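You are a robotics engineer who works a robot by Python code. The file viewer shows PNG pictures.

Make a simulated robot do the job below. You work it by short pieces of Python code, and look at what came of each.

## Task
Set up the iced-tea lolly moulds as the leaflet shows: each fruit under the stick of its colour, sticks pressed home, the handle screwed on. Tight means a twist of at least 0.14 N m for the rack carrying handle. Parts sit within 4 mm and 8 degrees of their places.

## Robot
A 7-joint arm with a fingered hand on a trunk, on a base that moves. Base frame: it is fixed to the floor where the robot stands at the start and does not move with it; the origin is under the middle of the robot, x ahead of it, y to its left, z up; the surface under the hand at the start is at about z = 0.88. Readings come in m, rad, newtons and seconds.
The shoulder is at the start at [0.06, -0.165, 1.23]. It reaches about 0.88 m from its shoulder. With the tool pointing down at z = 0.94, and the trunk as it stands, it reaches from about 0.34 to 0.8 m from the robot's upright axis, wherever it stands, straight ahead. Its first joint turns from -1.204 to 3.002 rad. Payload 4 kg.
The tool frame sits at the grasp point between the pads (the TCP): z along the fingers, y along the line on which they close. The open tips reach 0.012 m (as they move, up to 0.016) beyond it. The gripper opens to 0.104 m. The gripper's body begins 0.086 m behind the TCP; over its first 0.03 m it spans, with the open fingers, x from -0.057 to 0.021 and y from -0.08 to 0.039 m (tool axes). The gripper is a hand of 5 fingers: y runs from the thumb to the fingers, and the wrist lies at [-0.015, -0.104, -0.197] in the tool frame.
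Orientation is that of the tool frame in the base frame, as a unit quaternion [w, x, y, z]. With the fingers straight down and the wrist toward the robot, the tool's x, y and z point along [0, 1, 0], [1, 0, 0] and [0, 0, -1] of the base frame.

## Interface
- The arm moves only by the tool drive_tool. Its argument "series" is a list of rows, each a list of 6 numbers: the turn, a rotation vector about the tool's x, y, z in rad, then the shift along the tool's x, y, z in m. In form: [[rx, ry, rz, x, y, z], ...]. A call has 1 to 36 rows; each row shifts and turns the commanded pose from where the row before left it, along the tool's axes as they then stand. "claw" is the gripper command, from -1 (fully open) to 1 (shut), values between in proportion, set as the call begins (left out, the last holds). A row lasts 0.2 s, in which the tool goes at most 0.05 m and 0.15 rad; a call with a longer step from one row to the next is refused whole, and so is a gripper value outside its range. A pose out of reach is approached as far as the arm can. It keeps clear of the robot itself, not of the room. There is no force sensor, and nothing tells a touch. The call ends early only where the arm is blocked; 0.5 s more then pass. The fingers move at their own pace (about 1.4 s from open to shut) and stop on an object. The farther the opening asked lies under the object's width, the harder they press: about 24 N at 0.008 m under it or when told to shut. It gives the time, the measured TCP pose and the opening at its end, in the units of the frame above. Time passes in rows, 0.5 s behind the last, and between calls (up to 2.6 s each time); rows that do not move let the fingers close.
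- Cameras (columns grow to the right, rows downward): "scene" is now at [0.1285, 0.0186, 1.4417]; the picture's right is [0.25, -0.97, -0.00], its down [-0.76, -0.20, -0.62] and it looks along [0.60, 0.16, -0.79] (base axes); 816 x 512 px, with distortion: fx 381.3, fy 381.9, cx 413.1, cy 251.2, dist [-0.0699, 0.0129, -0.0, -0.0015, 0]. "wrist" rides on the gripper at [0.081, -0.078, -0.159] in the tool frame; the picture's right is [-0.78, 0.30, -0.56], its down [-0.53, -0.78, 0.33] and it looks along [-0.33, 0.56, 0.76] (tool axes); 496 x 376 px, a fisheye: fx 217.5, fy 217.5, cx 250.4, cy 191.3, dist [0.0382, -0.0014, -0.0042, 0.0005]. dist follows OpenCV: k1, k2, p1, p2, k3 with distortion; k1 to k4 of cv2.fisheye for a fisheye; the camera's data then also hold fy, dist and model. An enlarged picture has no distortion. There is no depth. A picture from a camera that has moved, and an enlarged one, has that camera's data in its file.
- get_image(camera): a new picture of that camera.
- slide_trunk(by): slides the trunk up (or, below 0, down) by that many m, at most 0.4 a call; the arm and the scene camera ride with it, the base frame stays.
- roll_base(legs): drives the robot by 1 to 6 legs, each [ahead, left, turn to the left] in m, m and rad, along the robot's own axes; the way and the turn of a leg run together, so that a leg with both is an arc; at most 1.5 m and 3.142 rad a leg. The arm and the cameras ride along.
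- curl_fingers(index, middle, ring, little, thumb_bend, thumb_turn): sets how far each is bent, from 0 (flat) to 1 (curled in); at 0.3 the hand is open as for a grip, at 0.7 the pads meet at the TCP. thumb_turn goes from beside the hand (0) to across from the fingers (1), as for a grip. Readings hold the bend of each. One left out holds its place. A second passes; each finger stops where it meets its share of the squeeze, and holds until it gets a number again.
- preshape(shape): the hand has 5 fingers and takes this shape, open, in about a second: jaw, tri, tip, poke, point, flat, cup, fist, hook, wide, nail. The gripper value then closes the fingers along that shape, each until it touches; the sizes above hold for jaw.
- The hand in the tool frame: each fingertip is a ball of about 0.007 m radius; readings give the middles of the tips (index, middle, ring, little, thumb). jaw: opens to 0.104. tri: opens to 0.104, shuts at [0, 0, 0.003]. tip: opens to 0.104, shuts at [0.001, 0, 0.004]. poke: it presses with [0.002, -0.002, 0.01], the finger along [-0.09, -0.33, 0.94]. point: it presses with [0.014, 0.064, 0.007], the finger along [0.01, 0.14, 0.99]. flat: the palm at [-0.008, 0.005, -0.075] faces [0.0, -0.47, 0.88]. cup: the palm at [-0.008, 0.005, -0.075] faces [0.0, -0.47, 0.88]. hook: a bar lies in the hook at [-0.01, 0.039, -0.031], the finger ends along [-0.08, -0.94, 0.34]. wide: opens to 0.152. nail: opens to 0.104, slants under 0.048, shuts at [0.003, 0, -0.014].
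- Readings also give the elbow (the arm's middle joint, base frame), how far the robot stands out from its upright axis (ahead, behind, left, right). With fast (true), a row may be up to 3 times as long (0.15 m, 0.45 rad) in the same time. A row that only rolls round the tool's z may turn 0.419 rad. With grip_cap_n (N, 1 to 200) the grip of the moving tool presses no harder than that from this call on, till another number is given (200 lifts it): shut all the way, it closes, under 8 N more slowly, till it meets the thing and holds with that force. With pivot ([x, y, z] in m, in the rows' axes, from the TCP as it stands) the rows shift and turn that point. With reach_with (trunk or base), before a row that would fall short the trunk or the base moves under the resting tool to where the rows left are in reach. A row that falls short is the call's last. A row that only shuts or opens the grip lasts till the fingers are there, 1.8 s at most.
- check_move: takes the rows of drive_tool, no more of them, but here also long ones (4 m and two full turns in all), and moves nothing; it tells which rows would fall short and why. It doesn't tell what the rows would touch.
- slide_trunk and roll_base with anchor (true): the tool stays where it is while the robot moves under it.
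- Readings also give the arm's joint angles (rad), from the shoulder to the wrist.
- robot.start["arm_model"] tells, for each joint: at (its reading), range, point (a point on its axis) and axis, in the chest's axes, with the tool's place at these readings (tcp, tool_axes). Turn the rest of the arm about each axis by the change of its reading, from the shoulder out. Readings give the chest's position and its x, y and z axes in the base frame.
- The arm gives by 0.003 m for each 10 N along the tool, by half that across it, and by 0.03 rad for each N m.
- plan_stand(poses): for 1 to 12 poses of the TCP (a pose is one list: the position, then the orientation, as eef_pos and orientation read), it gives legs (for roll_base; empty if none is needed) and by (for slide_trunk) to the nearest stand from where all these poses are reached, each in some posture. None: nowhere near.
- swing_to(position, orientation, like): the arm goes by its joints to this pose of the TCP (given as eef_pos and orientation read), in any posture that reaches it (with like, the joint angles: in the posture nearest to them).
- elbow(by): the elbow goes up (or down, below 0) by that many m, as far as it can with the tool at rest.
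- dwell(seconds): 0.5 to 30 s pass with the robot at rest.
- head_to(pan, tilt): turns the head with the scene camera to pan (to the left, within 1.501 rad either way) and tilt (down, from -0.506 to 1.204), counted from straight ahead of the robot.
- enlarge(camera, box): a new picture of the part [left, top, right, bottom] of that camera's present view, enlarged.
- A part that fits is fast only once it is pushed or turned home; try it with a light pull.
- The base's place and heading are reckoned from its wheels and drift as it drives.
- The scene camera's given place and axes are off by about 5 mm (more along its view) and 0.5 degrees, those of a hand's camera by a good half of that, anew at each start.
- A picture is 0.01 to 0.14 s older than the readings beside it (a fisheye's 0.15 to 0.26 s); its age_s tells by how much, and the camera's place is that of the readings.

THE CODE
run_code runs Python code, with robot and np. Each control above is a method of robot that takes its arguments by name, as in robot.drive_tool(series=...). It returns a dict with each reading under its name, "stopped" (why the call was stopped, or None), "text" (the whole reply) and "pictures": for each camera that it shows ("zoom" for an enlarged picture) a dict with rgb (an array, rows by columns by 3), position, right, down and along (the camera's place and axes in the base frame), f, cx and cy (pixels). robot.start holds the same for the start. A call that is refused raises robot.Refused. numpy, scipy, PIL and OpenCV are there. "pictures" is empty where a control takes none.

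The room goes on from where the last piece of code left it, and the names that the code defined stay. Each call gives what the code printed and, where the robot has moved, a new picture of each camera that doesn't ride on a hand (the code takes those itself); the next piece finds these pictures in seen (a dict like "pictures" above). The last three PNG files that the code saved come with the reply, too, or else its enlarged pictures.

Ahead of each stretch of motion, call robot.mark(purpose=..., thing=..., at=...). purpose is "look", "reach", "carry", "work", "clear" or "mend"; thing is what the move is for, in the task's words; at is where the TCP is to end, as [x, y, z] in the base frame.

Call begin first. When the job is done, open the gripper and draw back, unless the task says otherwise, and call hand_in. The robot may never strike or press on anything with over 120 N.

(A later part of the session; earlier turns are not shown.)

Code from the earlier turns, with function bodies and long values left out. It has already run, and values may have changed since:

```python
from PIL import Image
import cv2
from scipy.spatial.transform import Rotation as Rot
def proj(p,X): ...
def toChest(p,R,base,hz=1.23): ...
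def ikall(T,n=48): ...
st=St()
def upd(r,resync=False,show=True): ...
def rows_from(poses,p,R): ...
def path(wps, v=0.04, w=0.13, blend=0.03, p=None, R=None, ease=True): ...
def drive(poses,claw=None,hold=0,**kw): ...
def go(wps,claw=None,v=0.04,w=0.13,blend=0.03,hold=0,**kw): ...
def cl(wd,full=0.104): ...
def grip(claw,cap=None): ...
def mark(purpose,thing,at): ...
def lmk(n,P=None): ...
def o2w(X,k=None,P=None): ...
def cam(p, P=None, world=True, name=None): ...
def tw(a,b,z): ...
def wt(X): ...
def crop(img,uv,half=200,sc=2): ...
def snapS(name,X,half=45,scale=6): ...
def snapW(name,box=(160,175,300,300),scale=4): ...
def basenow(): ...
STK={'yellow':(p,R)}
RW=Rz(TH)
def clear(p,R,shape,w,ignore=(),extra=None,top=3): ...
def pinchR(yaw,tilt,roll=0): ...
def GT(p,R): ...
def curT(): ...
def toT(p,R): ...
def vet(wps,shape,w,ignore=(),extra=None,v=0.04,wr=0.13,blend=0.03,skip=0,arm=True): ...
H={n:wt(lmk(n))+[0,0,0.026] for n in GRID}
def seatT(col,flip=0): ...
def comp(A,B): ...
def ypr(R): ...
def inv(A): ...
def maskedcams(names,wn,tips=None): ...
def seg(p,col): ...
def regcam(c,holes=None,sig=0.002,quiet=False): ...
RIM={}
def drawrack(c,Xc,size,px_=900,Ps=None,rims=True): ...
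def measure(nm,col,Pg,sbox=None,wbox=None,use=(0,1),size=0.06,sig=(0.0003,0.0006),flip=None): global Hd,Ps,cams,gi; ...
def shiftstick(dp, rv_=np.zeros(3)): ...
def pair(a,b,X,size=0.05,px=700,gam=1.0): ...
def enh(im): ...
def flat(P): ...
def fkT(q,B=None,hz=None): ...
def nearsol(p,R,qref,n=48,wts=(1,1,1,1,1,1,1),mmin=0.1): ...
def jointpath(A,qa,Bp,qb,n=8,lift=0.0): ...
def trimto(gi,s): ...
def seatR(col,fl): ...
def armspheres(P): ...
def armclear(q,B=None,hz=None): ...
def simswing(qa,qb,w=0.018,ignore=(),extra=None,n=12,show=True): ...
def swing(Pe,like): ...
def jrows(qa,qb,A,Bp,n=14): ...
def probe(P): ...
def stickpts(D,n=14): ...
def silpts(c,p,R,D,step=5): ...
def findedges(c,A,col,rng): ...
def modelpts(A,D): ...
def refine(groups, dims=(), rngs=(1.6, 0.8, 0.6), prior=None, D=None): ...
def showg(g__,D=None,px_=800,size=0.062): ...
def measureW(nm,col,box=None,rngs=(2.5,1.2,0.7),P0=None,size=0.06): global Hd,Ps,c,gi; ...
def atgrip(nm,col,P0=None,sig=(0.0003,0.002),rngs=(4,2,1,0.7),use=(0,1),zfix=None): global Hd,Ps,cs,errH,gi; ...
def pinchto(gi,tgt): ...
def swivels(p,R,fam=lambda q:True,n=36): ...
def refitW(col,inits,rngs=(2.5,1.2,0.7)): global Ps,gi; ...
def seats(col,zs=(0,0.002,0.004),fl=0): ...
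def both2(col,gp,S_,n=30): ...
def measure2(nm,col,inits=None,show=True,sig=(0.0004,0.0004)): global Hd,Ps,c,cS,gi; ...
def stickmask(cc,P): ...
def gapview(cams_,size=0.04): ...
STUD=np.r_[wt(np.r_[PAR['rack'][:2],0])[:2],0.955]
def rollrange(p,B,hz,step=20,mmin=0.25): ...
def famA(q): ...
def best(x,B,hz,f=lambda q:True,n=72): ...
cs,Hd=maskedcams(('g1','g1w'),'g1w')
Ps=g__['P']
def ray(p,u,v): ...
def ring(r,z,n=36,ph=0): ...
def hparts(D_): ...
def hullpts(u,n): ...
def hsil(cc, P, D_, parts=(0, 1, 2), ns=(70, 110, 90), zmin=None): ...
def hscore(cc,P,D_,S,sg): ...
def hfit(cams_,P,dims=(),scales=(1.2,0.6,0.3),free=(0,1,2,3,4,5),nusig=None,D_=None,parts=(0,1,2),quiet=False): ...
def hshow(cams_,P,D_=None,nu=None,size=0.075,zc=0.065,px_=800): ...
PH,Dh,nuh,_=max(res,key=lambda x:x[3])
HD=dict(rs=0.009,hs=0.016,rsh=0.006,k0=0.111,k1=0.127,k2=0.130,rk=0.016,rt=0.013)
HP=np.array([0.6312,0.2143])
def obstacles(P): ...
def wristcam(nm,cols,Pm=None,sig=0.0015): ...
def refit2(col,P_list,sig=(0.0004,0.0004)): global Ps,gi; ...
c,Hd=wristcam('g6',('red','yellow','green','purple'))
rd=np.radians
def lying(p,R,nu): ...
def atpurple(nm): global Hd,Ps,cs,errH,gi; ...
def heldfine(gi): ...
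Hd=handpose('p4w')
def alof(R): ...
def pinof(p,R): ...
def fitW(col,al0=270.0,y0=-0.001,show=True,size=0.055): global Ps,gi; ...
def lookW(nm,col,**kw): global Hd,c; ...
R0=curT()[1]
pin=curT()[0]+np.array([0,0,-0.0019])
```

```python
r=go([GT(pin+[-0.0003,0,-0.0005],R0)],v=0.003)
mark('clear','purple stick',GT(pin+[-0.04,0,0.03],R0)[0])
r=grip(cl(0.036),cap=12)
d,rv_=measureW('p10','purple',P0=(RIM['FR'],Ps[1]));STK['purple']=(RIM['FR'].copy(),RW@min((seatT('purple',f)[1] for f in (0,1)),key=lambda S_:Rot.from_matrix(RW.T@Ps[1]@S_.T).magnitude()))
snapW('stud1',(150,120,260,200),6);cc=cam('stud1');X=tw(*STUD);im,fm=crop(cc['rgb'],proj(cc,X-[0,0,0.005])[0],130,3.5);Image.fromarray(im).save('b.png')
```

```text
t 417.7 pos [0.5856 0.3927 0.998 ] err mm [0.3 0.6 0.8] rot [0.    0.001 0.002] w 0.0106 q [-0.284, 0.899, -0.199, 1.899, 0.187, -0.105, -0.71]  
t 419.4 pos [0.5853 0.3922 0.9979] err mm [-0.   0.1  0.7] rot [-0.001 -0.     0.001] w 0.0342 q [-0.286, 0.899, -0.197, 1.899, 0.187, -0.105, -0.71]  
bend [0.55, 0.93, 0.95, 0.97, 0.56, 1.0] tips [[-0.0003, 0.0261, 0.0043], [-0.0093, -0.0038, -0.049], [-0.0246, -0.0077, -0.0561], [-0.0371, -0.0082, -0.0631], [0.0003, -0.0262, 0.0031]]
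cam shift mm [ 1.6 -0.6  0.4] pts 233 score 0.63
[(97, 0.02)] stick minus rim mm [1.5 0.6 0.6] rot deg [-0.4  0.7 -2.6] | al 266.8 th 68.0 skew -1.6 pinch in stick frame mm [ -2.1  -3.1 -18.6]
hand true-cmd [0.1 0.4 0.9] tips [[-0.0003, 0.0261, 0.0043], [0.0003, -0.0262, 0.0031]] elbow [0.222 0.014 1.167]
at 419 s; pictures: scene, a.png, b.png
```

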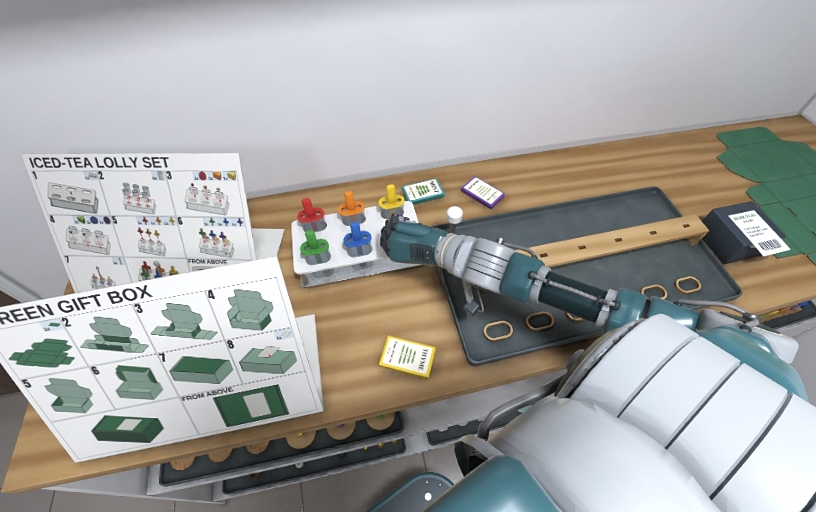

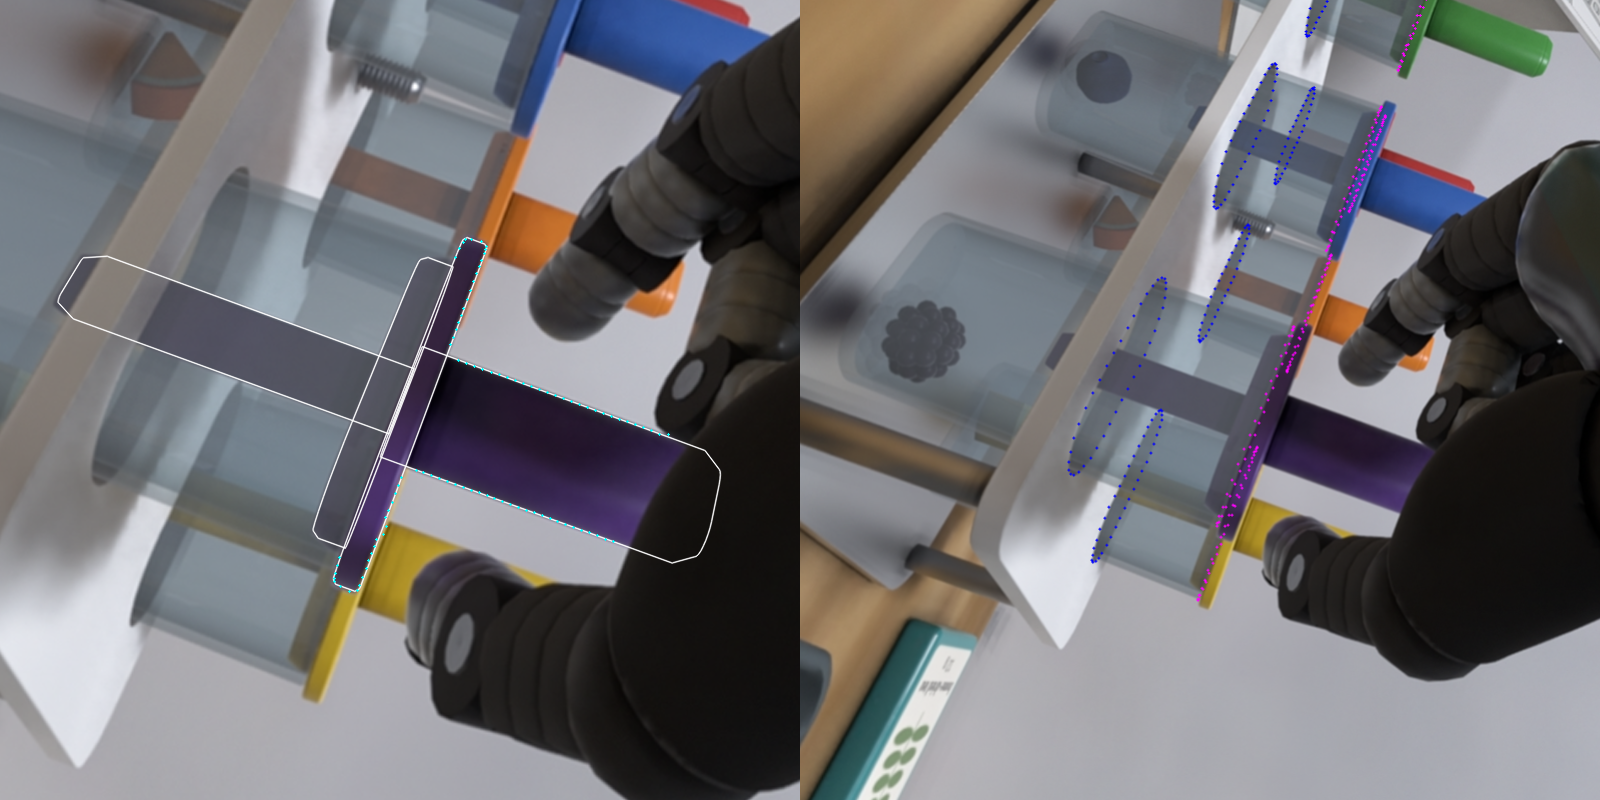

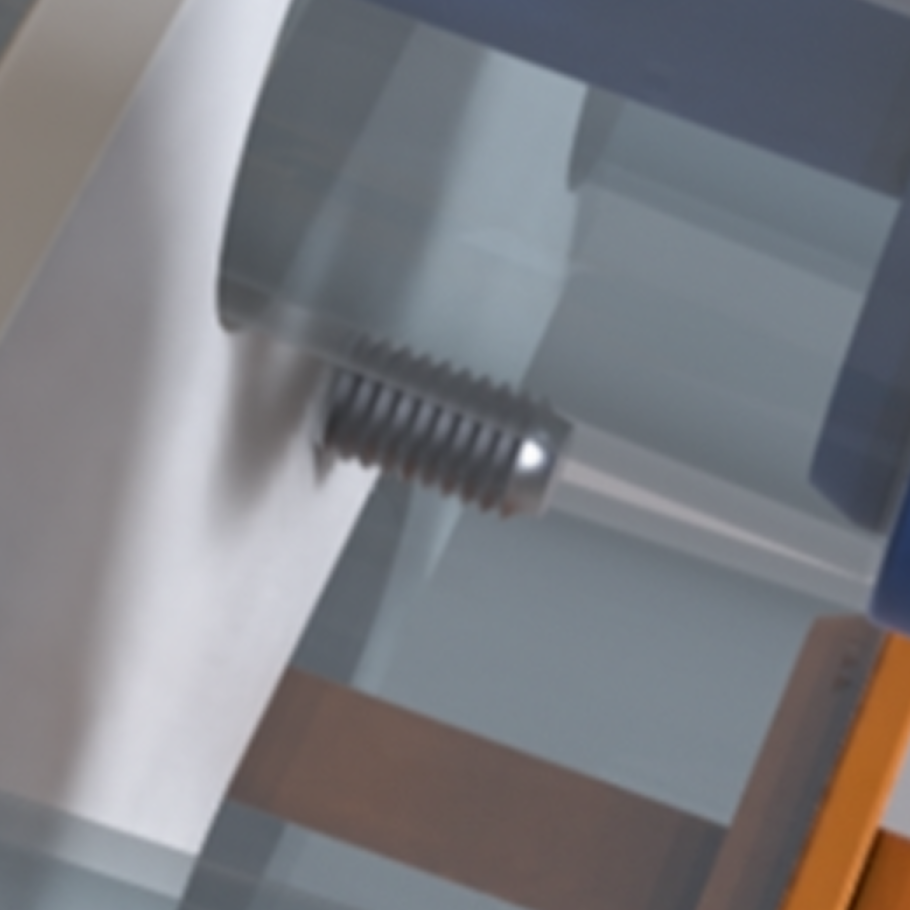

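```python
ctr=np.mean([lmk(n) for n in H],0);print(wt(ctr),STUD)
def regged(nm,cols=('red','yellow','green','purple')):
    cc=cam(nm);cc['cols']=cols;return regcam(cc,sig=0.003)
c1=dict(cam('stud1'));c1['position']=c['position'].copy()
views=[c1,regged('b9s'),regged('b11'),regged('b8s')]
def studshow(views,X,r=0.004,zt=0.9575,px_=600):
    ims=[]
    for cc in views:
        Y=np.r_[X[:2],0.951];px=cc['f']/((Y-cc['position'])@cc['along'])/1000;half=int(0.014*px*1000);im,fm=crop(cc['rgb'],proj(cc,Y)[0],half,px_/2/half);im=np.clip((im.astype(float)-30)*1.4,0,255).astype('uint8')
        for z,rr in ((0.9424,r),(zt-0.001,r),(zt,r-0.001)):
            for q_ in fm(proj(cc,ring(rr,z,24)+np.r_[X[:2],0])): cv2.circle(im,(int(round(q_[0])),int(round(q_[1]))),2,(0,255,0) if z>0.95 else (255,0,0),-1)
        ims.append(cv2.resize(im,(px_,px_)))
    return np.vstack([np.hstack(ims[:2]),np.hstack(ims[2:4])]) if len(ims)==4 else np.hstack(ims)
Image.fromarray(studshow(views,ctr)).save('a.png')
```

```text
[0.6768 0.4105 0.9424] [0.6768 0.4105 0.955 ]
cam shift mm [0.  0.3 0.2] pts 300 score 0.46
cam shift mm [ 1.5  0.3 -0.6] pts 360 score 0.6
cam shift mm [ 0.1  0.4 -0. ] pts 308 score 0.43
at 419 s; pictures: a.png
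```

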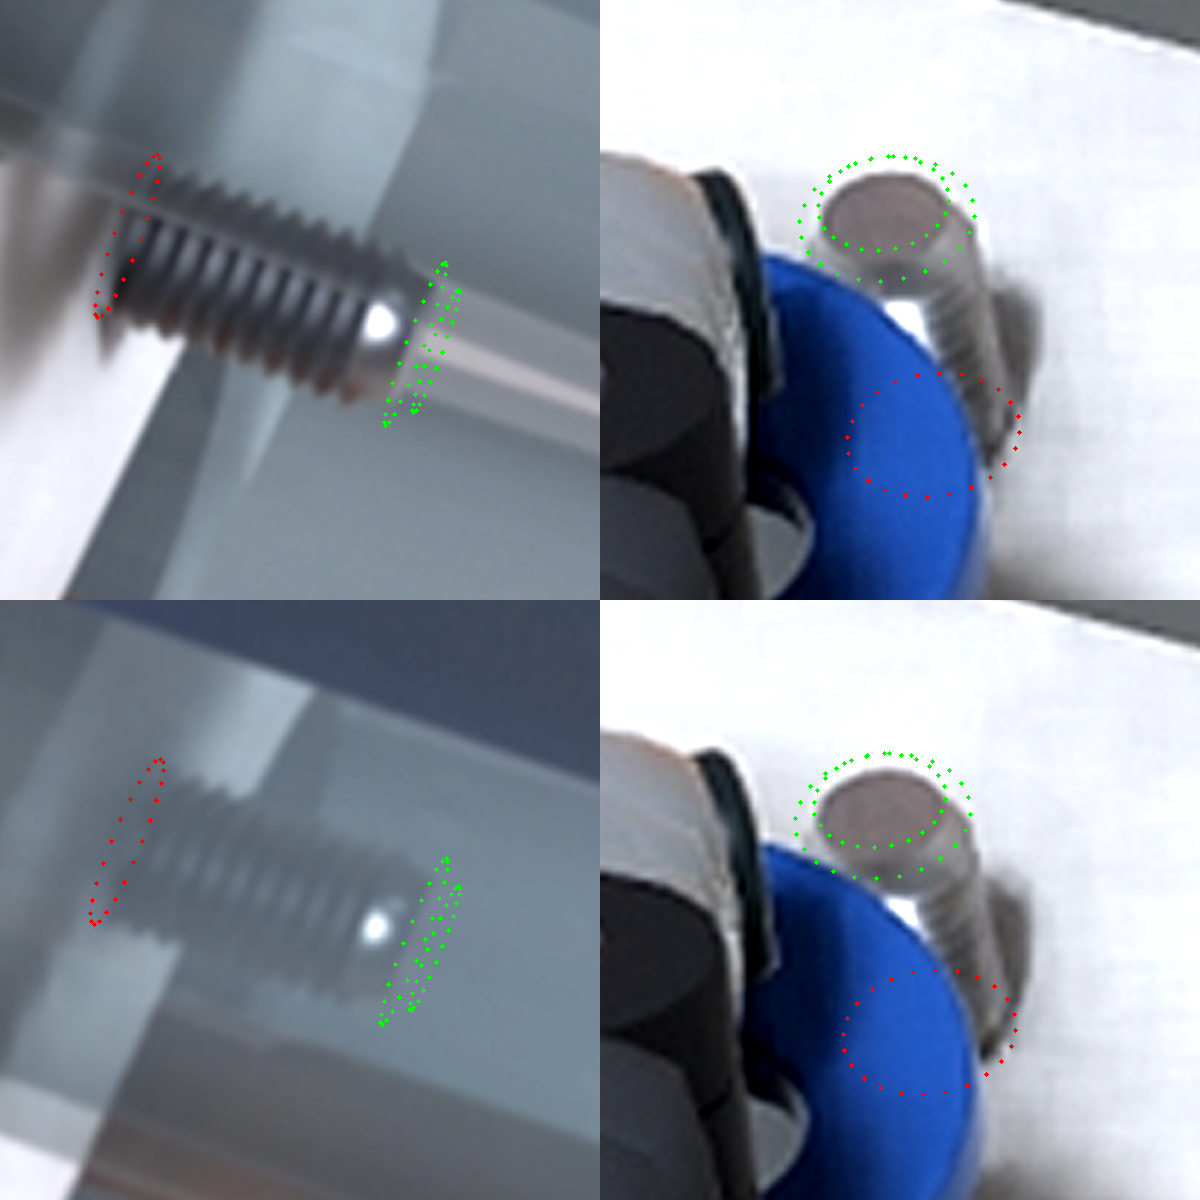

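```python
STUD=np.r_[wt(ctr)[:2],0.9565]
for hz in (1.378,1.41):
  print('hz',hz)
  for y in range(200,-161,-20):
    x=(np.r_[STUD[:2],1.072],pinchR(rd(y),0));b_=best(x,basenow(),hz,lambda q:q[5]<0)
    print(y,b_, armclear(np.array(b_[1]),hz=hz) if b_[1] else '')
for y in (60,90,120): print('pick',y,best((np.r_[HP,1.01],pinchR(rd(y),0)),basenow(),1.378,lambda q:q[5]<0))
```

```text
hz 1.378
200 (0.15, [1.56, -0.13, 2.25, 0.55, -2.35, -1.86, 2.86], 0) (146, 'leaflet1')
180 (0.19, [1.57, 0.32, -2.31, 0.52, 2.52, -1.82, -2.71], 4) (141, 'wall')
160 (0.31, [1.56, 0.45, -2.15, 0.63, 2.52, -1.69, -2.37], 10) (142, 'wall')
140 (0.46, [1.52, 0.62, -1.91, 0.82, 2.4, -1.52, -2.0], 20) (154, 'wall')
120 (0.65, [1.4, 0.77, -1.62, 1.03, 2.22, -1.34, -1.61], 25) (178, 'wall')
100 (0.84, [1.26, 0.89, -1.4, 1.23, 2.02, -1.15, -1.21], 27) (203, 'purple stick')
80 (1.04, [1.16, 0.98, -1.29, 1.43, 1.79, -0.97, -0.75], 28) (201, 'purple stick')
60 (0.92, [1.28, 1.05, -1.5, 1.59, 1.54, -0.76, -0.19], 32) (206, 'purple stick')
40 (0.8, [1.46, 1.06, -1.75, 1.71, 1.16, -0.72, 0.52], 31) (213, 'purple stick')
20 (0.73, [1.5, 1.01, -1.81, 1.78, 0.88, -0.9, 1.09], 30) (203, 'leaflet2')
0 (0.72, [1.51, 0.93, -1.83, 1.8, 0.79, -1.15, 1.49], 29) (173, 'leaflet2')
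-20 (0.63, [1.6, 0.81, -1.94, 1.74, 0.87, -1.35, 1.85], 29) (152, 'leaflet2')
-40 (0.51, [1.64, 0.69, -2.0, 1.64, 1.02, -1.5, 2.13], 17) (136, 'leaflet2')
-60 (0.42, [1.72, 0.55, -2.14, 1.49, 1.28, -1.55, 2.39], 10) (135, 'leaflet2')
-80 (0.37, [1.71, 0.46, -2.17, 1.31, 1.5, -1.63, 2.58], 7) (143, 'leaflet2')
-100 (0.26, [1.72, 0.35, -2.29, 1.1, 1.78, -1.66, 2.74], 6) (154, 'leaflet1')
-120 (0.12, [1.71, 0.27, -2.41, 0.89, 2.07, -1.7, 2.88], 0) (146, 'leaflet1')
-140 (0.17, [1.62, -0.23, 2.32, 0.7, -2.58, -1.7, 2.55], 3) (133, 'leaflet1')
-160 (0.15, [1.56, -0.13, 2.25, 0.55, -2.35, -1.86, 2.86], 0) (146, 'leaflet1')
hz 1.41
200 (0.13, [1.46, -0.12, 2.08, 0.45, -2.18, -1.87, 2.87], 0) (148, 'leaflet1')
180 (0.19, [1.49, 0.27, -2.37, 0.41, 2.57, -1.81, -2.76], 5) (142, 'wall')
160 (0.32, [1.49, 0.42, -2.13, 0.55, 2.5, -1.68, -2.41], 11) (141, 'wall')
140 (0.48, [1.42, 0.6, -1.79, 0.76, 2.31, -1.53, -2.02], 22) (154, 'wall')
120 (0.66, [1.29, 0.75, -1.5, 0.98, 2.13, -1.35, -1.63], 27) (178, 'wall')
100 (0.85, [1.14, 0.86, -1.28, 1.19, 1.94, -1.16, -1.24], 29) (205, 'purple stick')
80 (1.07, [1.12, 0.96, -1.3, 1.39, 1.79, -0.92, -0.8], 31) (209, 'purple stick')
60 (0.96, [1.23, 1.03, -1.52, 1.55, 1.53, -0.7, -0.21], 34) (209, 'purple stick')
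40 (0.84, [1.28, 1.04, -1.6, 1.68, 1.09, -0.71, 0.51], 31) (214, 'purple stick')
20 (0.77, [1.33, 1.0, -1.68, 1.75, 0.8, -0.9, 1.08], 30) (202, 'leaflet2')
0 (0.75, [1.36, 0.92, -1.71, 1.76, 0.71, -1.15, 1.48], 29) (175, 'leaflet2')
-20 (0.66, [1.45, 0.81, -1.84, 1.71, 0.78, -1.35, 1.84], 30) (149, 'leaflet2')
-40 (0.55, [1.58, 0.67, -2.02, 1.6, 0.99, -1.45, 2.16], 22) (137, 'leaflet2')
-60 (0.44, [1.6, 0.56, -2.06, 1.45, 1.19, -1.56, 2.39], 12) (134, 'leaflet2')
-80 (0.38, [1.65, 0.44, -2.18, 1.27, 1.47, -1.59, 2.59], 8) (145, 'leaflet2')
-100 (0.26, [1.66, 0.33, -2.3, 1.06, 1.77, -1.62, 2.75], 7) (156, 'leaflet1')
-120 (0.13, [1.64, 0.25, -2.41, 0.84, 2.06, -1.67, 2.88], 0) (145, 'leaflet1')
-140 (0.2, [1.55, -0.2, 2.32, 0.63, -2.57, -1.69, 2.59], 5) (136, 'leaflet1')
-160 (0.13, [1.46, -0.12, 2.08, 0.45, -2.18, -1.87, 2.87], 0) (148, 'leaflet1')
pick 60 (0.92, [0.68, 1.42, -1.08, 1.59, 1.94, -0.66, -0.83], 41)
pick 90 (0.83, [0.56, 1.23, -0.75, 1.34, 1.97, -1.17, -1.39], 30)
pick 120 (0.62, [1.22, 1.14, -1.6, 1.12, 2.24, -1.38, -1.94], 16)
at 419 s; pictures: none, as the robot has not moved
```

```python
for y in (150,0,-30,-50,-70,-90):
    o_=[x for x in ikall(toChest(np.r_[STUD[:2],1.066],pinchR(rd(y),0),basenow(),1.378),72) if x[0][5]<0 and x[1]>0.0]
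    cl_=sorted((armclear(x[0]),x[0].round(2).tolist()) for x in o_);print(y,len(o_),cl_[0])
p0,R0=curT();Rk=pinchR(rd(90),0);preH=np.r_[HP,1.058]
W1=[GT(p0+[-0.036,0,0.02],R0),GT([0.595,0.30,1.085],pinchR(rd(90),rd(-42))),GT([0.62,0.235,1.09],pinchR(rd(90),rd(-10))),GT(preH,Rk)]
vet(W1,'tip',0.036);print(probe(path(W1)));print(clear(preH,Rk,'tri',0.104))
```

```text
150 30 ((137, 'leaflet2'), [1.41, -0.13, 1.65, 0.71, -1.34, -2.0, -2.81])
0 36 ((77, 'leaflet2'), [0.58, -0.4, 0.51, 1.79, -0.52, -1.45, -0.23])
-30 34 ((50, 'leaflet2'), [0.57, -0.4, 0.37, 1.69, -0.87, -1.48, 0.39])
-50 27 ((35, 'leaflet2'), [0.62, -0.36, 0.3, 1.56, -1.03, -1.62, 0.79])
-70 19 ((26, 'leaflet2'), [0.72, -0.36, 0.35, 1.39, -1.18, -1.75, 1.12])
-90 15 ((29, 'leaflet2'), [0.82, -0.3, 0.34, 1.2, -1.17, -1.95, 1.48])
12 rows; least clearances [((15.4, 'purple stick', 'index'), 0), ((26.7, 'purple stick', 'index'), 1), ((29.6, 'purple stick', 'index'), 2)]
every row is in reach

[(12, 'every row is in reach'), (12, 'every row is in reach')]
[(45.7, 'purple stick', 'middle'), (49.6, 'handle', 'index'), (73.8, 'mould FR', 'middle')]
at 419 s; pictures: scene
```

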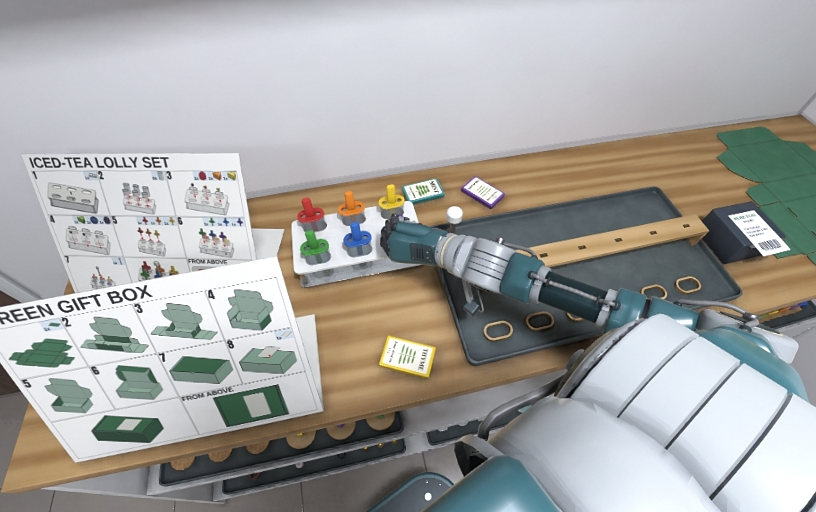

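```python
mark('reach','rack carrying handle',GT(np.r_[HP,1.0102],Rk)[0])
r=go(W1)
r=upd(robot.preshape(shape='tri'));print(r['fingertips'],r['bend'],wt(o2w(r['elbow'])))
def lookH(nm,P0,free=(0,1,2,3,4,5),nusig=(0.0003,0.0015),wbox=(150,150,330,330),regW=False,show=True,use=(0,1),half=44,size=0.075,zc=0.065):
    global cs,Hd,PH,gH,errH,nuh
    snapS(nm,P0[0]+P0[1][:,2]*0.065,half=half);snapW(nm+'w',wbox,4);cs,Hd=maskedcams((nm,nm+'w'),nm+'w')
    PH,_,nuh,sc=hfit([cs[i] for i in use],P0,free=free,nusig=[nusig[i] for i in use],scales=(1.5,0.8,0.4,0.25))
    nu=nuh[-1];gH=comp(inv(Hd),(PH[0]+nu,PH[1]));errH=wt(Hd[0]-nu)-curT()[0]
    print('knob middle in tool mm',((gH[0]+gH[1][:,2]*0.119)*1000).round(1),'axis in tool',gH[1][:,2].round(4),'true-cmd',(errH*1000).round(1))
    if show: Image.fromarray(hshow([cs[i] for i in use],PH,HD,nuh,size=size,zc=zc)).save('a.png')
PH0=PH;lookH('h2',PH0,free=(0,1,5))
```

```text
t 422.3 pos [0.5983 0.2842 1.058 ] err mm [-1.   1.7  0. ] rot [-0.    -0.     0.004] w 0.0345 q [-1.08, 1.885, 0.543, 1.449, 2.58, -0.909, -1.597]  
t 423.2 pos [0.5986 0.2841 1.0579] err mm [-0.7  1.6 -0.1] rot [-0.002 -0.     0.002] w 0.0965 q [-1.08, 1.885, 0.543, 1.447, 2.578, -0.906, -1.597]  
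[[0.0077, 0.0581, 0.0029], [-0.0086, 0.0555, 0.0038], [-0.0246, -0.0077, -0.0561], [-0.0355, -0.0082, -0.0623], [0.0008, -0.0584, 0.0024]] [0.3, 0.33, 0.95, 0.96, 0.34, 0.98] [0.3781 0.0185 1.4169]
score 0.919 391 foot [0.6309 0.2147 0.8867] axis [0. 0. 1.] phase deg 16.9 {} [[-0.0, 0.0, -0.0], [-0.1, -0.0, 0.3]]
knob middle in tool mm [ 0.3 -1.6 53.3] axis in tool [-0.0011 -0.0008 -1.    ] true-cmd [-0.1  2.   1. ]
at 424 s; pictures: scene, a.png
```

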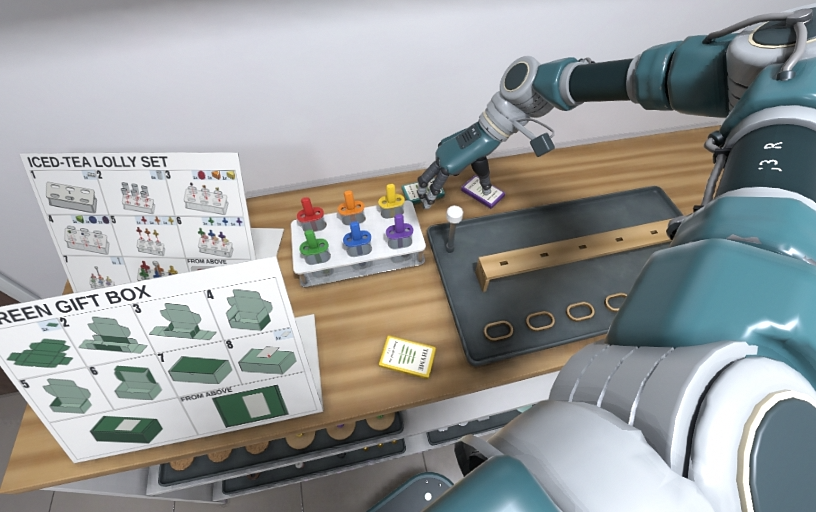

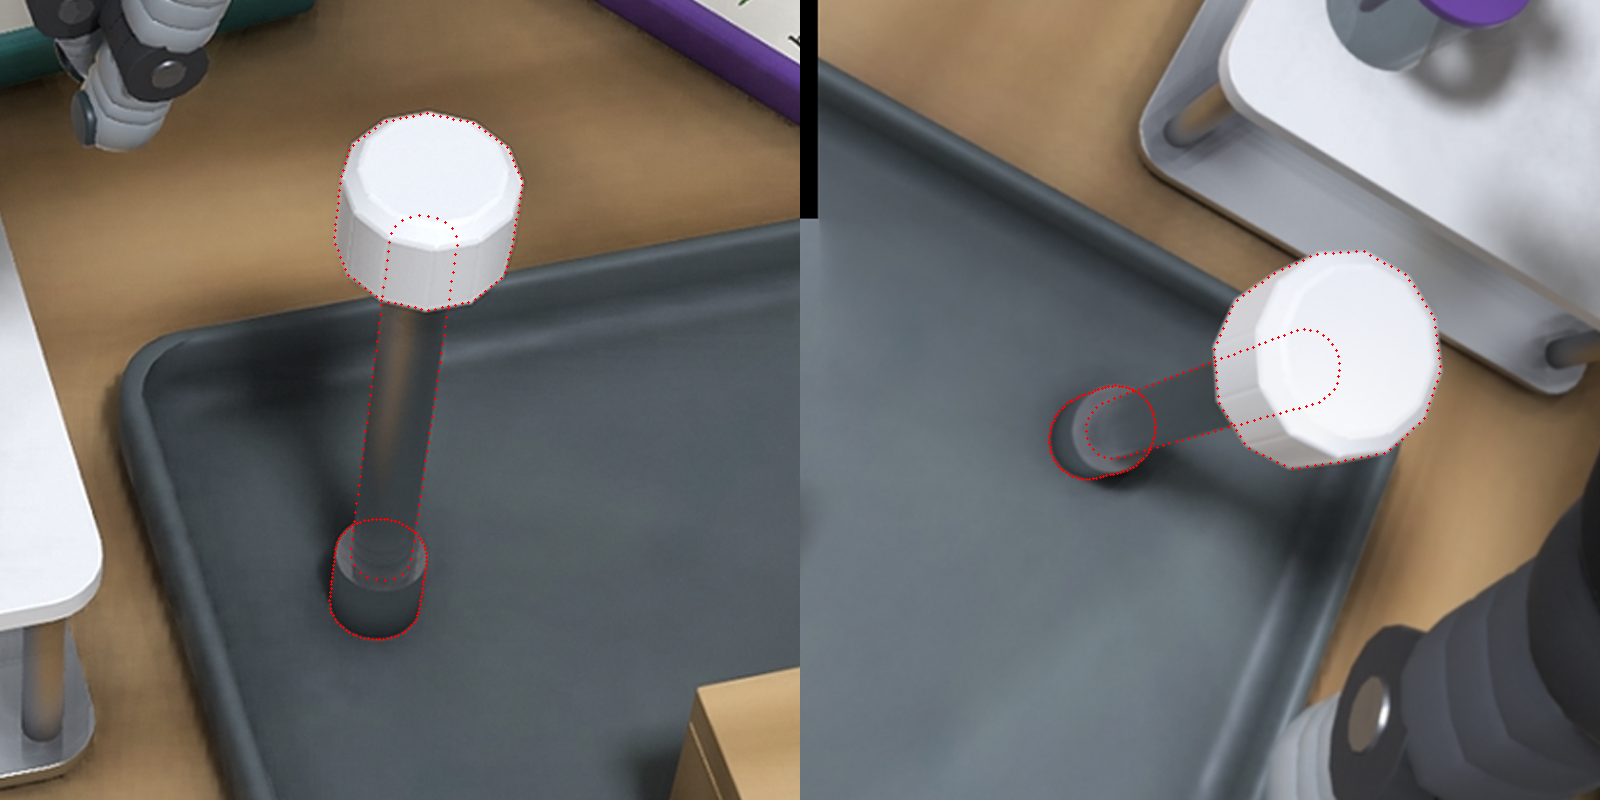

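```python
HP=wt(PH[0])[:2];p0,R0=curT()
for s_ in swivels(np.r_[HP,1.01],Rk,lambda q:q[5]<0,36): print(s_)
Rs0=pinchR(rd(130),0)
W=[GT(np.r_[HP,1.01],Rk),GT(np.r_[HP,1.10],Rk),GT([0.672,0.27,1.125],pinchR(rd(105),0)),GT(np.r_[STUD[:2],1.125],Rs0),GT(np.r_[STUD[:2],1.08],Rs0)]
P=path(W,v=0.05,w=0.15);rows=rows_from(P,st.p,st.R);print(len(rows))
print(robot.check_move(series=rows)['text'].split('fingertips')[0])
print(robot.check_move(series=rows+[[0,0,0.4,0,0,0]]*12)['text'].split('fingertips')[0])
print(robot.check_move(series=rows+[[0,0,-0.2,0,0,0]]*6)['text'].split('fingertips')[0])
```

```text
([1.2, 0.01, 1.61, 1.35, -0.86, -2.0, -2.53], [0.46, 0.37, 1.25], (120, 'leaflet2'))
([1.3, 0.02, 1.75, 1.35, -1.02, -1.91, -2.6], [0.47, 0.37, 1.28], (137, 'leaflet2'))
([1.4, 0.04, 1.89, 1.35, -1.17, -1.81, -2.65], [0.48, 0.37, 1.31], (162, 'leaflet2'))
([1.5, 0.08, 2.02, 1.35, -1.31, -1.7, -2.69], [0.49, 0.35, 1.34], (167, 'handle'))
([1.6, 0.13, 2.15, 1.35, -1.44, -1.59, -2.71], [0.49, 0.34, 1.37], (172, 'handle'))
([1.68, 0.2, 2.27, 1.35, -1.58, -1.48, -2.72], [0.5, 0.32, 1.4], (177, 'handle'))
([1.76, 0.27, 2.39, 1.35, -1.71, -1.37, -2.71], [0.5, 0.29, 1.42], (181, 'handle'))
([1.83, 0.35, 2.51, 1.35, -1.85, -1.26, -2.69], [0.49, 0.27, 1.44], (185, 'handle'))
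([-1.15, 2.5, -0.29, 1.35, -2.34, -0.97, -2.5], [0.47, 0.18, 1.47], (193, 'handle'))
([-1.12, 2.4, -0.17, 1.35, -2.54, -0.9, -2.39], [0.46, 0.14, 1.47], (194, 'handle'))
([-1.1, 2.3, -0.04, 1.35, -2.76, -0.84, -2.26], [0.45, 0.11, 1.46], (195, 'handle'))
([1.74, 1.24, -2.35, 1.35, 2.6, -0.88, -1.68], [0.39, 0.03, 1.38], (190, 'handle'))
([1.44, 1.3, -1.93, 1.35, 2.39, -0.95, -1.56], [0.38, 0.01, 1.35], (187, 'handle'))
([1.04, 1.31, -1.4, 1.35, 2.21, -1.03, -1.47], [0.36, 0.01, 1.32], (184, 'handle'))
([0.69, 1.26, -0.93, 1.35, 2.04, -1.13, -1.41], [0.35, 0.01, 1.29], (180, 'handle'))
([0.47, 1.19, -0.59, 1.35, 1.89, -1.23, -1.36], [0.34, 0.01, 1.26], (175, 'handle'))
([0.36, 1.09, -0.35, 1.35, 1.75, -1.34, -1.33], [0.34, 0.02, 1.23], (171, 'handle'))
([0.3, 0.99, -0.16, 1.35, 1.61, -1.45, -1.32], [0.33, 0.04, 1.2], (166, 'handle'))
([0.29, 0.88, -0.01, 1.35, 1.48, -1.56, -1.32], [0.33, 0.06, 1.17], (161, 'handle'))
([0.3, 0.78, 0.12, 1.35, 1.35, -1.67, -1.34], [0.33, 0.08, 1.15], (156, 'handle'))
([0.32, 0.68, 0.24, 1.35, 1.21, -1.78, -1.37], [0.33, 0.11, 1.13], (152, 'handle'))
([0.36, 0.57, 0.36, 1.35, 1.06, -1.88, -1.42], [0.34, 0.14, 1.12], (145, 'handle'))
([0.41, 0.48, 0.47, 1.35, 0.9, -1.98, -1.49], [0.35, 0.17, 1.11], (139, 'handle'))
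10
would fall short: row 7, 8, 9, 10 (row 7: joint 1, 5 at its end (1 is at the shoulder); short by 0.01 m and 0.035 rad; another posture of the arm reaches the last pose; with reach_with the robot looks for a place from which the rows are in reach)

would fall short: row 7, 8, 9, 10, 11, 12, 14, 15, 16, 17, 18, 19, 20, 21, 22 (row 7: joint 1, 5 at its end (1 is at the shoulder); short by 0.01 m and 0.035 rad; another posture of the arm reaches the last pose; with reach_with the robot looks for a place from which the rows are in reach)

would fall short: row 7, 8, 9, 10, 11, 12, 13, 14, 15, 16 (row 7: joint 1, 5 at its end (1 is at the shoulder); short by 0.01 m and 0.035 rad; another posture of the arm reaches the last pose; with reach_with the robot looks for a place from which the rows are in reach)
at 426 s; pictures: scene
```

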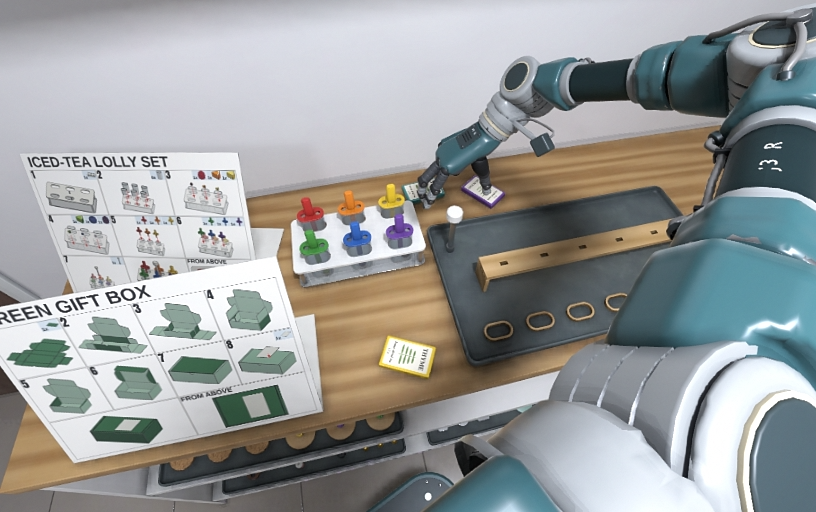

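```python
def tryway(W,tail=True,v=0.05):
    P=path(W,v=v,w=0.15);rows=rows_from(P,st.p,st.R);t=robot.check_move(series=rows)['text'].split('\n')[0][:100]
    out=[len(rows),t]
    if 'every row' in t and tail:
        for sg in (1,-1): out.append(robot.check_move(series=rows+[[0,0,0.35*sg,0,0,0]]*min(12,36-len(rows)))['text'].split('\n')[0][:120])
    return out
pk_=GT(np.r_[HP,1.01],Rk)
for y in (90,60,30): print(y,tryway([pk_,GT(np.r_[HP,1.10],Rk),GT([0.672,0.27,1.125],pinchR(rd((90+y)/2),0)),GT(np.r_[STUD[:2],1.125],pinchR(rd(y),0)),GT(np.r_[STUD[:2],1.08],pinchR(rd(y),0))]))
```

```text
90 [9, 'would fall short: row 9 (row 9: joint 1, 5 at its end (1 is at the shoulder); short by 0.018 m and 0']
60 [10, 'every row is in reach', 'would fall short: row 11, 12, 13, 14, 15, 16, 17, 18, 19, 20, 21, 22 (row 11: joint 2, 5 at its end (1 is at the shoulde', 'would fall short: row 12, 13, 14, 15, 16, 17, 18, 19, 20, 21, 22 (row 12: joint 1, 5 at its end (1 is at the shoulder); ']
30 [12, 'would fall short: row 10 (row 10: joint 2 at its end (1 is at the shoulder); short by 0.016 m and 0.']
at 428 s; pictures: scene
```

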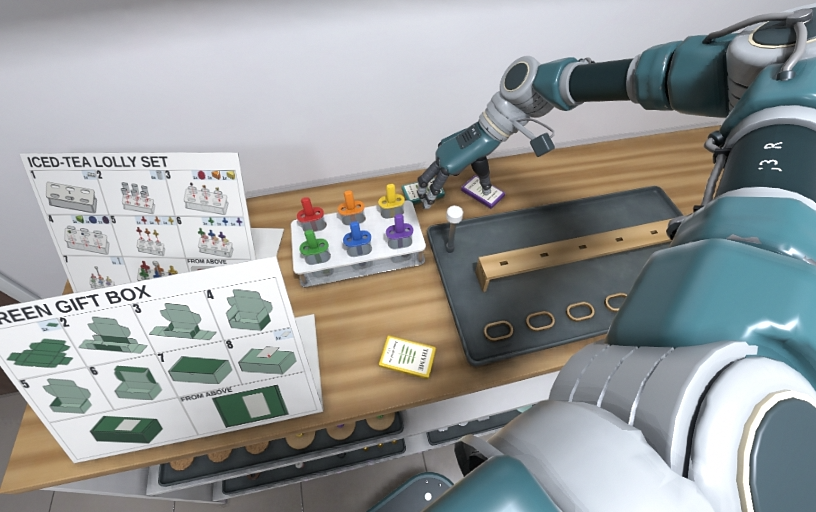

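```python
qa=np.array(st.r['joint angles']);p0,R0=curT()
cands=[x[0] for x in ikall(toChest(p0,R0,basenow(),1.378),48) if x[0][5]<0 and x[0][1]<1.5 and x[1]>0.4]
for qb in cands:
    tr=[fkT(qa+(qb-qa)*t) for t in np.linspace(0,1,21)];Pz=np.array([x[0] for x in tr])
    cl_=min(clear(x[0],x[1],'tri',0.104,top=1)[0] for x in tr)
    print(qb.round(2),'mid',(Pz[10]-p0).round(3),ypr(tr[10][1]),'zmin',(Pz[:,2].min()-p0[2]).round(3),cl_,min(armclear(qa+(qb-qa)*t) for t in np.linspace(0,1,11)))
```

```text
[ 1.52  1.35 -1.89  1.41  2.31 -1.03 -1.46] mid [-0.033 -0.107 -0.004] (76, 0, -2) zmin -0.025 (9.5, 'handle', 'middle') (218, 'handle')
[ 1.14  1.36 -1.41  1.41  2.19 -1.1  -1.4 ] mid [-0.026 -0.108  0.008] (77, -1, 0) zmin -0.014 (18.2, 'handle', 'middle') (221, 'handle')
[ 0.8   1.32 -0.98  1.41  2.07 -1.17 -1.34] mid [-0.022 -0.104  0.015] (79, -1, 1) zmin -0.009 (22.6, 'handle', 'middle') (218, 'handle')
[ 0.58  1.27 -0.66  1.41  1.95 -1.25 -1.31] mid [-0.021 -0.101  0.018] (81, -1, 2) zmin -0.007 (24.5, 'handle', 'middle') (214, 'handle')
[ 0.44  1.2  -0.44  1.41  1.85 -1.33 -1.28] mid [-0.022 -0.102  0.019] (81, -2, 2) zmin -0.006 (25.0, 'handle', 'middle') (211, 'handle')
[ 0.37  1.12 -0.27  1.41  1.75 -1.42 -1.26] mid [-0.024 -0.104  0.02 ] (82, -2, 1) zmin -0.006 (24.7, 'handle', 'middle') (207, 'handle')
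[ 0.34  1.04 -0.14  1.41  1.65 -1.51 -1.24] mid [-0.027 -0.107  0.021] (83, -2, 1) zmin -0.007 (24.0, 'handle', 'middle') (203, 'handle')
[ 0.32  0.96 -0.03  1.41  1.55 -1.59 -1.24] mid [-0.029 -0.111  0.022] (83, -2, 1) zmin -0.008 (23.0, 'handle', 'middle') (199, 'handle')
at 428 s; pictures: none, as the robot has not moved
```

```python
qb=cands[3];endp=np.r_[HP,1.055]
tailW=[pk_,GT(np.r_[HP,1.10],Rk),GT([0.672,0.27,1.125],pinchR(rd(105),0)),GT(np.r_[STUD[:2],1.125],Rs0),GT(np.r_[STUD[:2],1.08],Rs0)]
def trial(P1):
    P=P1+path(tailW,v=0.07,w=0.2,p=P1[-1][0],R=P1[-1][1]);rows=rows_from(P,st.p,st.R)
    return len(P1),len(rows),robot.check_move(series=rows+[[0,0,0.35,0,0,0]]*min(12,36-len(rows)))['text'].split('\n')[0][:170]
PJ=jrows(qa,qb,(p0,R0),(endp,Rk),n=12);print(trial(PJ))
for dv,y in (((-0.03,-0.12,0.03),80),((-0.05,-0.07,0.03),55),((-0.04,-0.16,0.03),75)):
    P1=path([GT(p0+dv,pinchR(rd(y),0)),GT(endp,Rk)],v=0.03,blend=0.015);print(dv,y,trial(P1))
```

```text
(12, 20, 'every row is in reach')
(-0.03, -0.12, 0.03) 80 (10, 18, 'would fall short: row 16, 17, 18, 19, 20, 23, 24, 25, 26, 27, 28, 29, 30 (row 16: joint 1, 5 at its end (1 is at the shoulder); short by 0.027 m and 0.087 rad; another po')
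(-0.05, -0.07, 0.03) 55 (11, 19, 'every row is in reach')
(-0.04, -0.16, 0.03) 75 (13, 21, 'would fall short: row 19, 20, 21, 22, 23, 26, 27, 28, 29, 30, 31, 32, 33 (row 19: joint 1, 5 at its end (1 is at the shoulder); short by 0.035 m and 0.105 rad; another po')
at 431 s; pictures: scene
```

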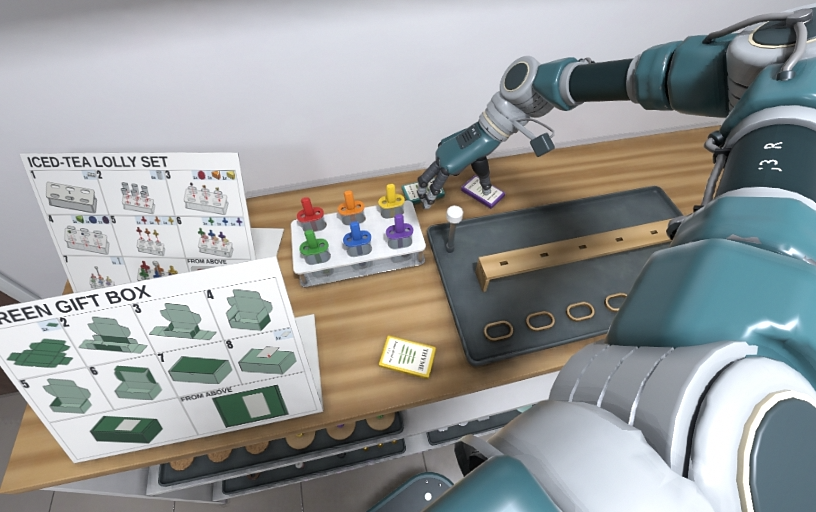

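```python
print(min(clear(*toT(*x),'tri',0.104,top=1)[0] for x in PJ))
r=drive(PJ,claw=cl(0.054));print(r['fingertips'],wt(o2w(r['elbow'])),r['joints allow a turn about the tool\'s z of'] if 'joints allow a turn about the tool\'s z of' in r else '')
lookH('h3',PH,free=(0,1,5))
```

```text
(24.1, 'handle', 'middle')
t 435.7 pos [0.5981 0.283  1.055 ] err mm [-0.8  0.2  0. ] rot [-0.002 -0.    -0.006] w 0.0533 q [-1.047, 1.902, 0.478, 1.45, 2.618, -0.885, -1.618]  
[[0.0078, 0.034, 0.0035], [-0.0087, 0.0342, 0.0046], [-0.0256, -0.0066, -0.0547], [-0.0355, -0.0082, -0.0623], [-0.0002, -0.0348, 0.0027]] [0.38   0.021  1.4216] [1.396, -0.524]
score 0.918 390 foot [0.6312 0.2144 0.8867] axis [0. 0. 1.] phase deg 14.4 {} [[-0.0, 0.0, -0.0], [0.1, -0.5, 0.2]]
knob middle in tool mm [-1.1 -1.5 50.8] axis in tool [-0.0005 -0.004  -1.    ] true-cmd [-0.7  1.4  1.5]
at 436 s; pictures: scene, a.png
```

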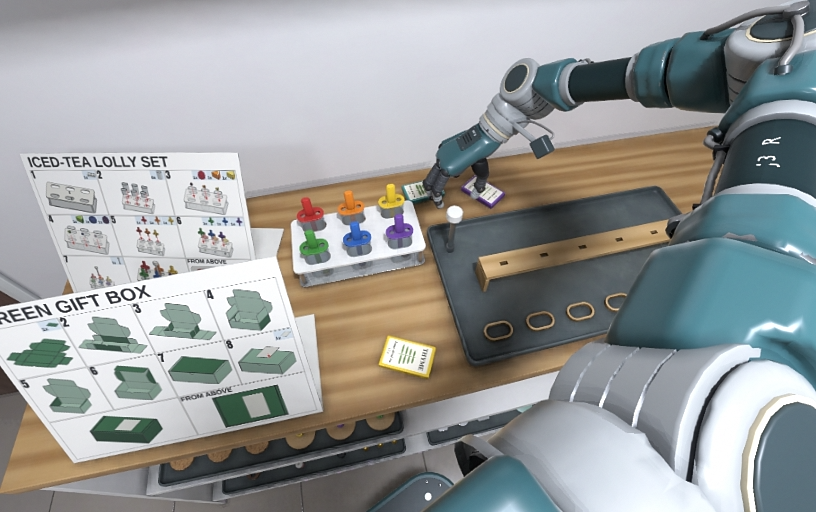

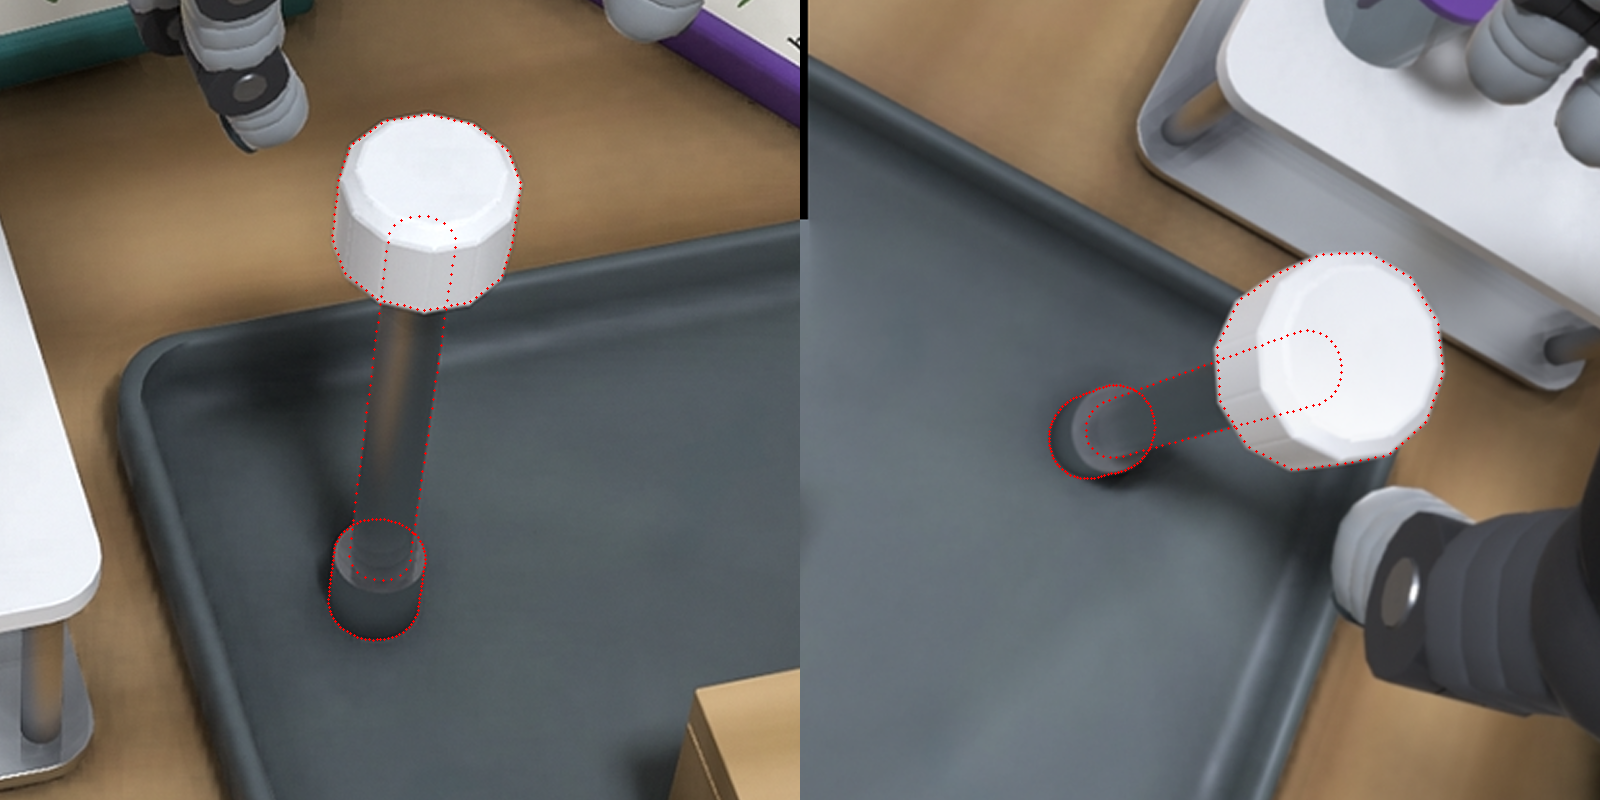

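```python
p0,R0=curT();km=gH[0]+gH[1][:,2]*0.1195
tgt=p0+R0@(km-np.array([-0.0004,0.0004,0.0036]));print(tgt,(tgt-p0)*1000)
print(robot.check_move(series=rows_from(path([GT(tgt,R0)],v=0.012),st.p,st.R))['text'].split('\n')[0])
r=go([GT(np.r_[tgt[:2],p0[2]-0.015],R0),GT(tgt,R0)],v=0.013,blend=0.006,claw=cl(0.046));print(r['fingertips'])
lookH('h4',PH,free=(0,1,5))
```

```text
[0.6315 0.2128 1.0083] [  0.6598  -1.8903 -46.6984]
would fall short: row 4, 5 (row 4: joint 1, 5 at its end (1 is at the shoulder); short by 0.004 m and 0.0 rad; another posture of the arm reaches the last pose; with reach_with the robot looks for a place from which the rows are in reach)
t 437.2 pos [0.5982 0.2841 1.0195] err mm [-1.6  3.1 11.2] rot [-0.004 -0.     0.002] w 0.0454 q [-1.166, 2.004, 0.405, 1.379, 2.852, -0.813, -1.827]  
[[0.0083, 0.0304, 0.0041], [-0.0091, 0.0292, 0.0027], [-0.0244, -0.0066, -0.0557], [-0.0373, -0.0078, -0.0622], [-0.0003, -0.0314, 0.0038]]
score 0.904 398 foot [0.6312 0.2147 0.8867] axis [0. 0. 1.] phase deg 14.7 {} [[0.0, -0.0, 0.0], [-0.6, 0.7, 0.6]]
knob middle in tool mm [ 1.3 -1.3 12.6] axis in tool [ 0.0016 -0.0042 -1.    ] true-cmd [1.  3.2 9.9]
at 437 s; pictures: scene, a.png
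```

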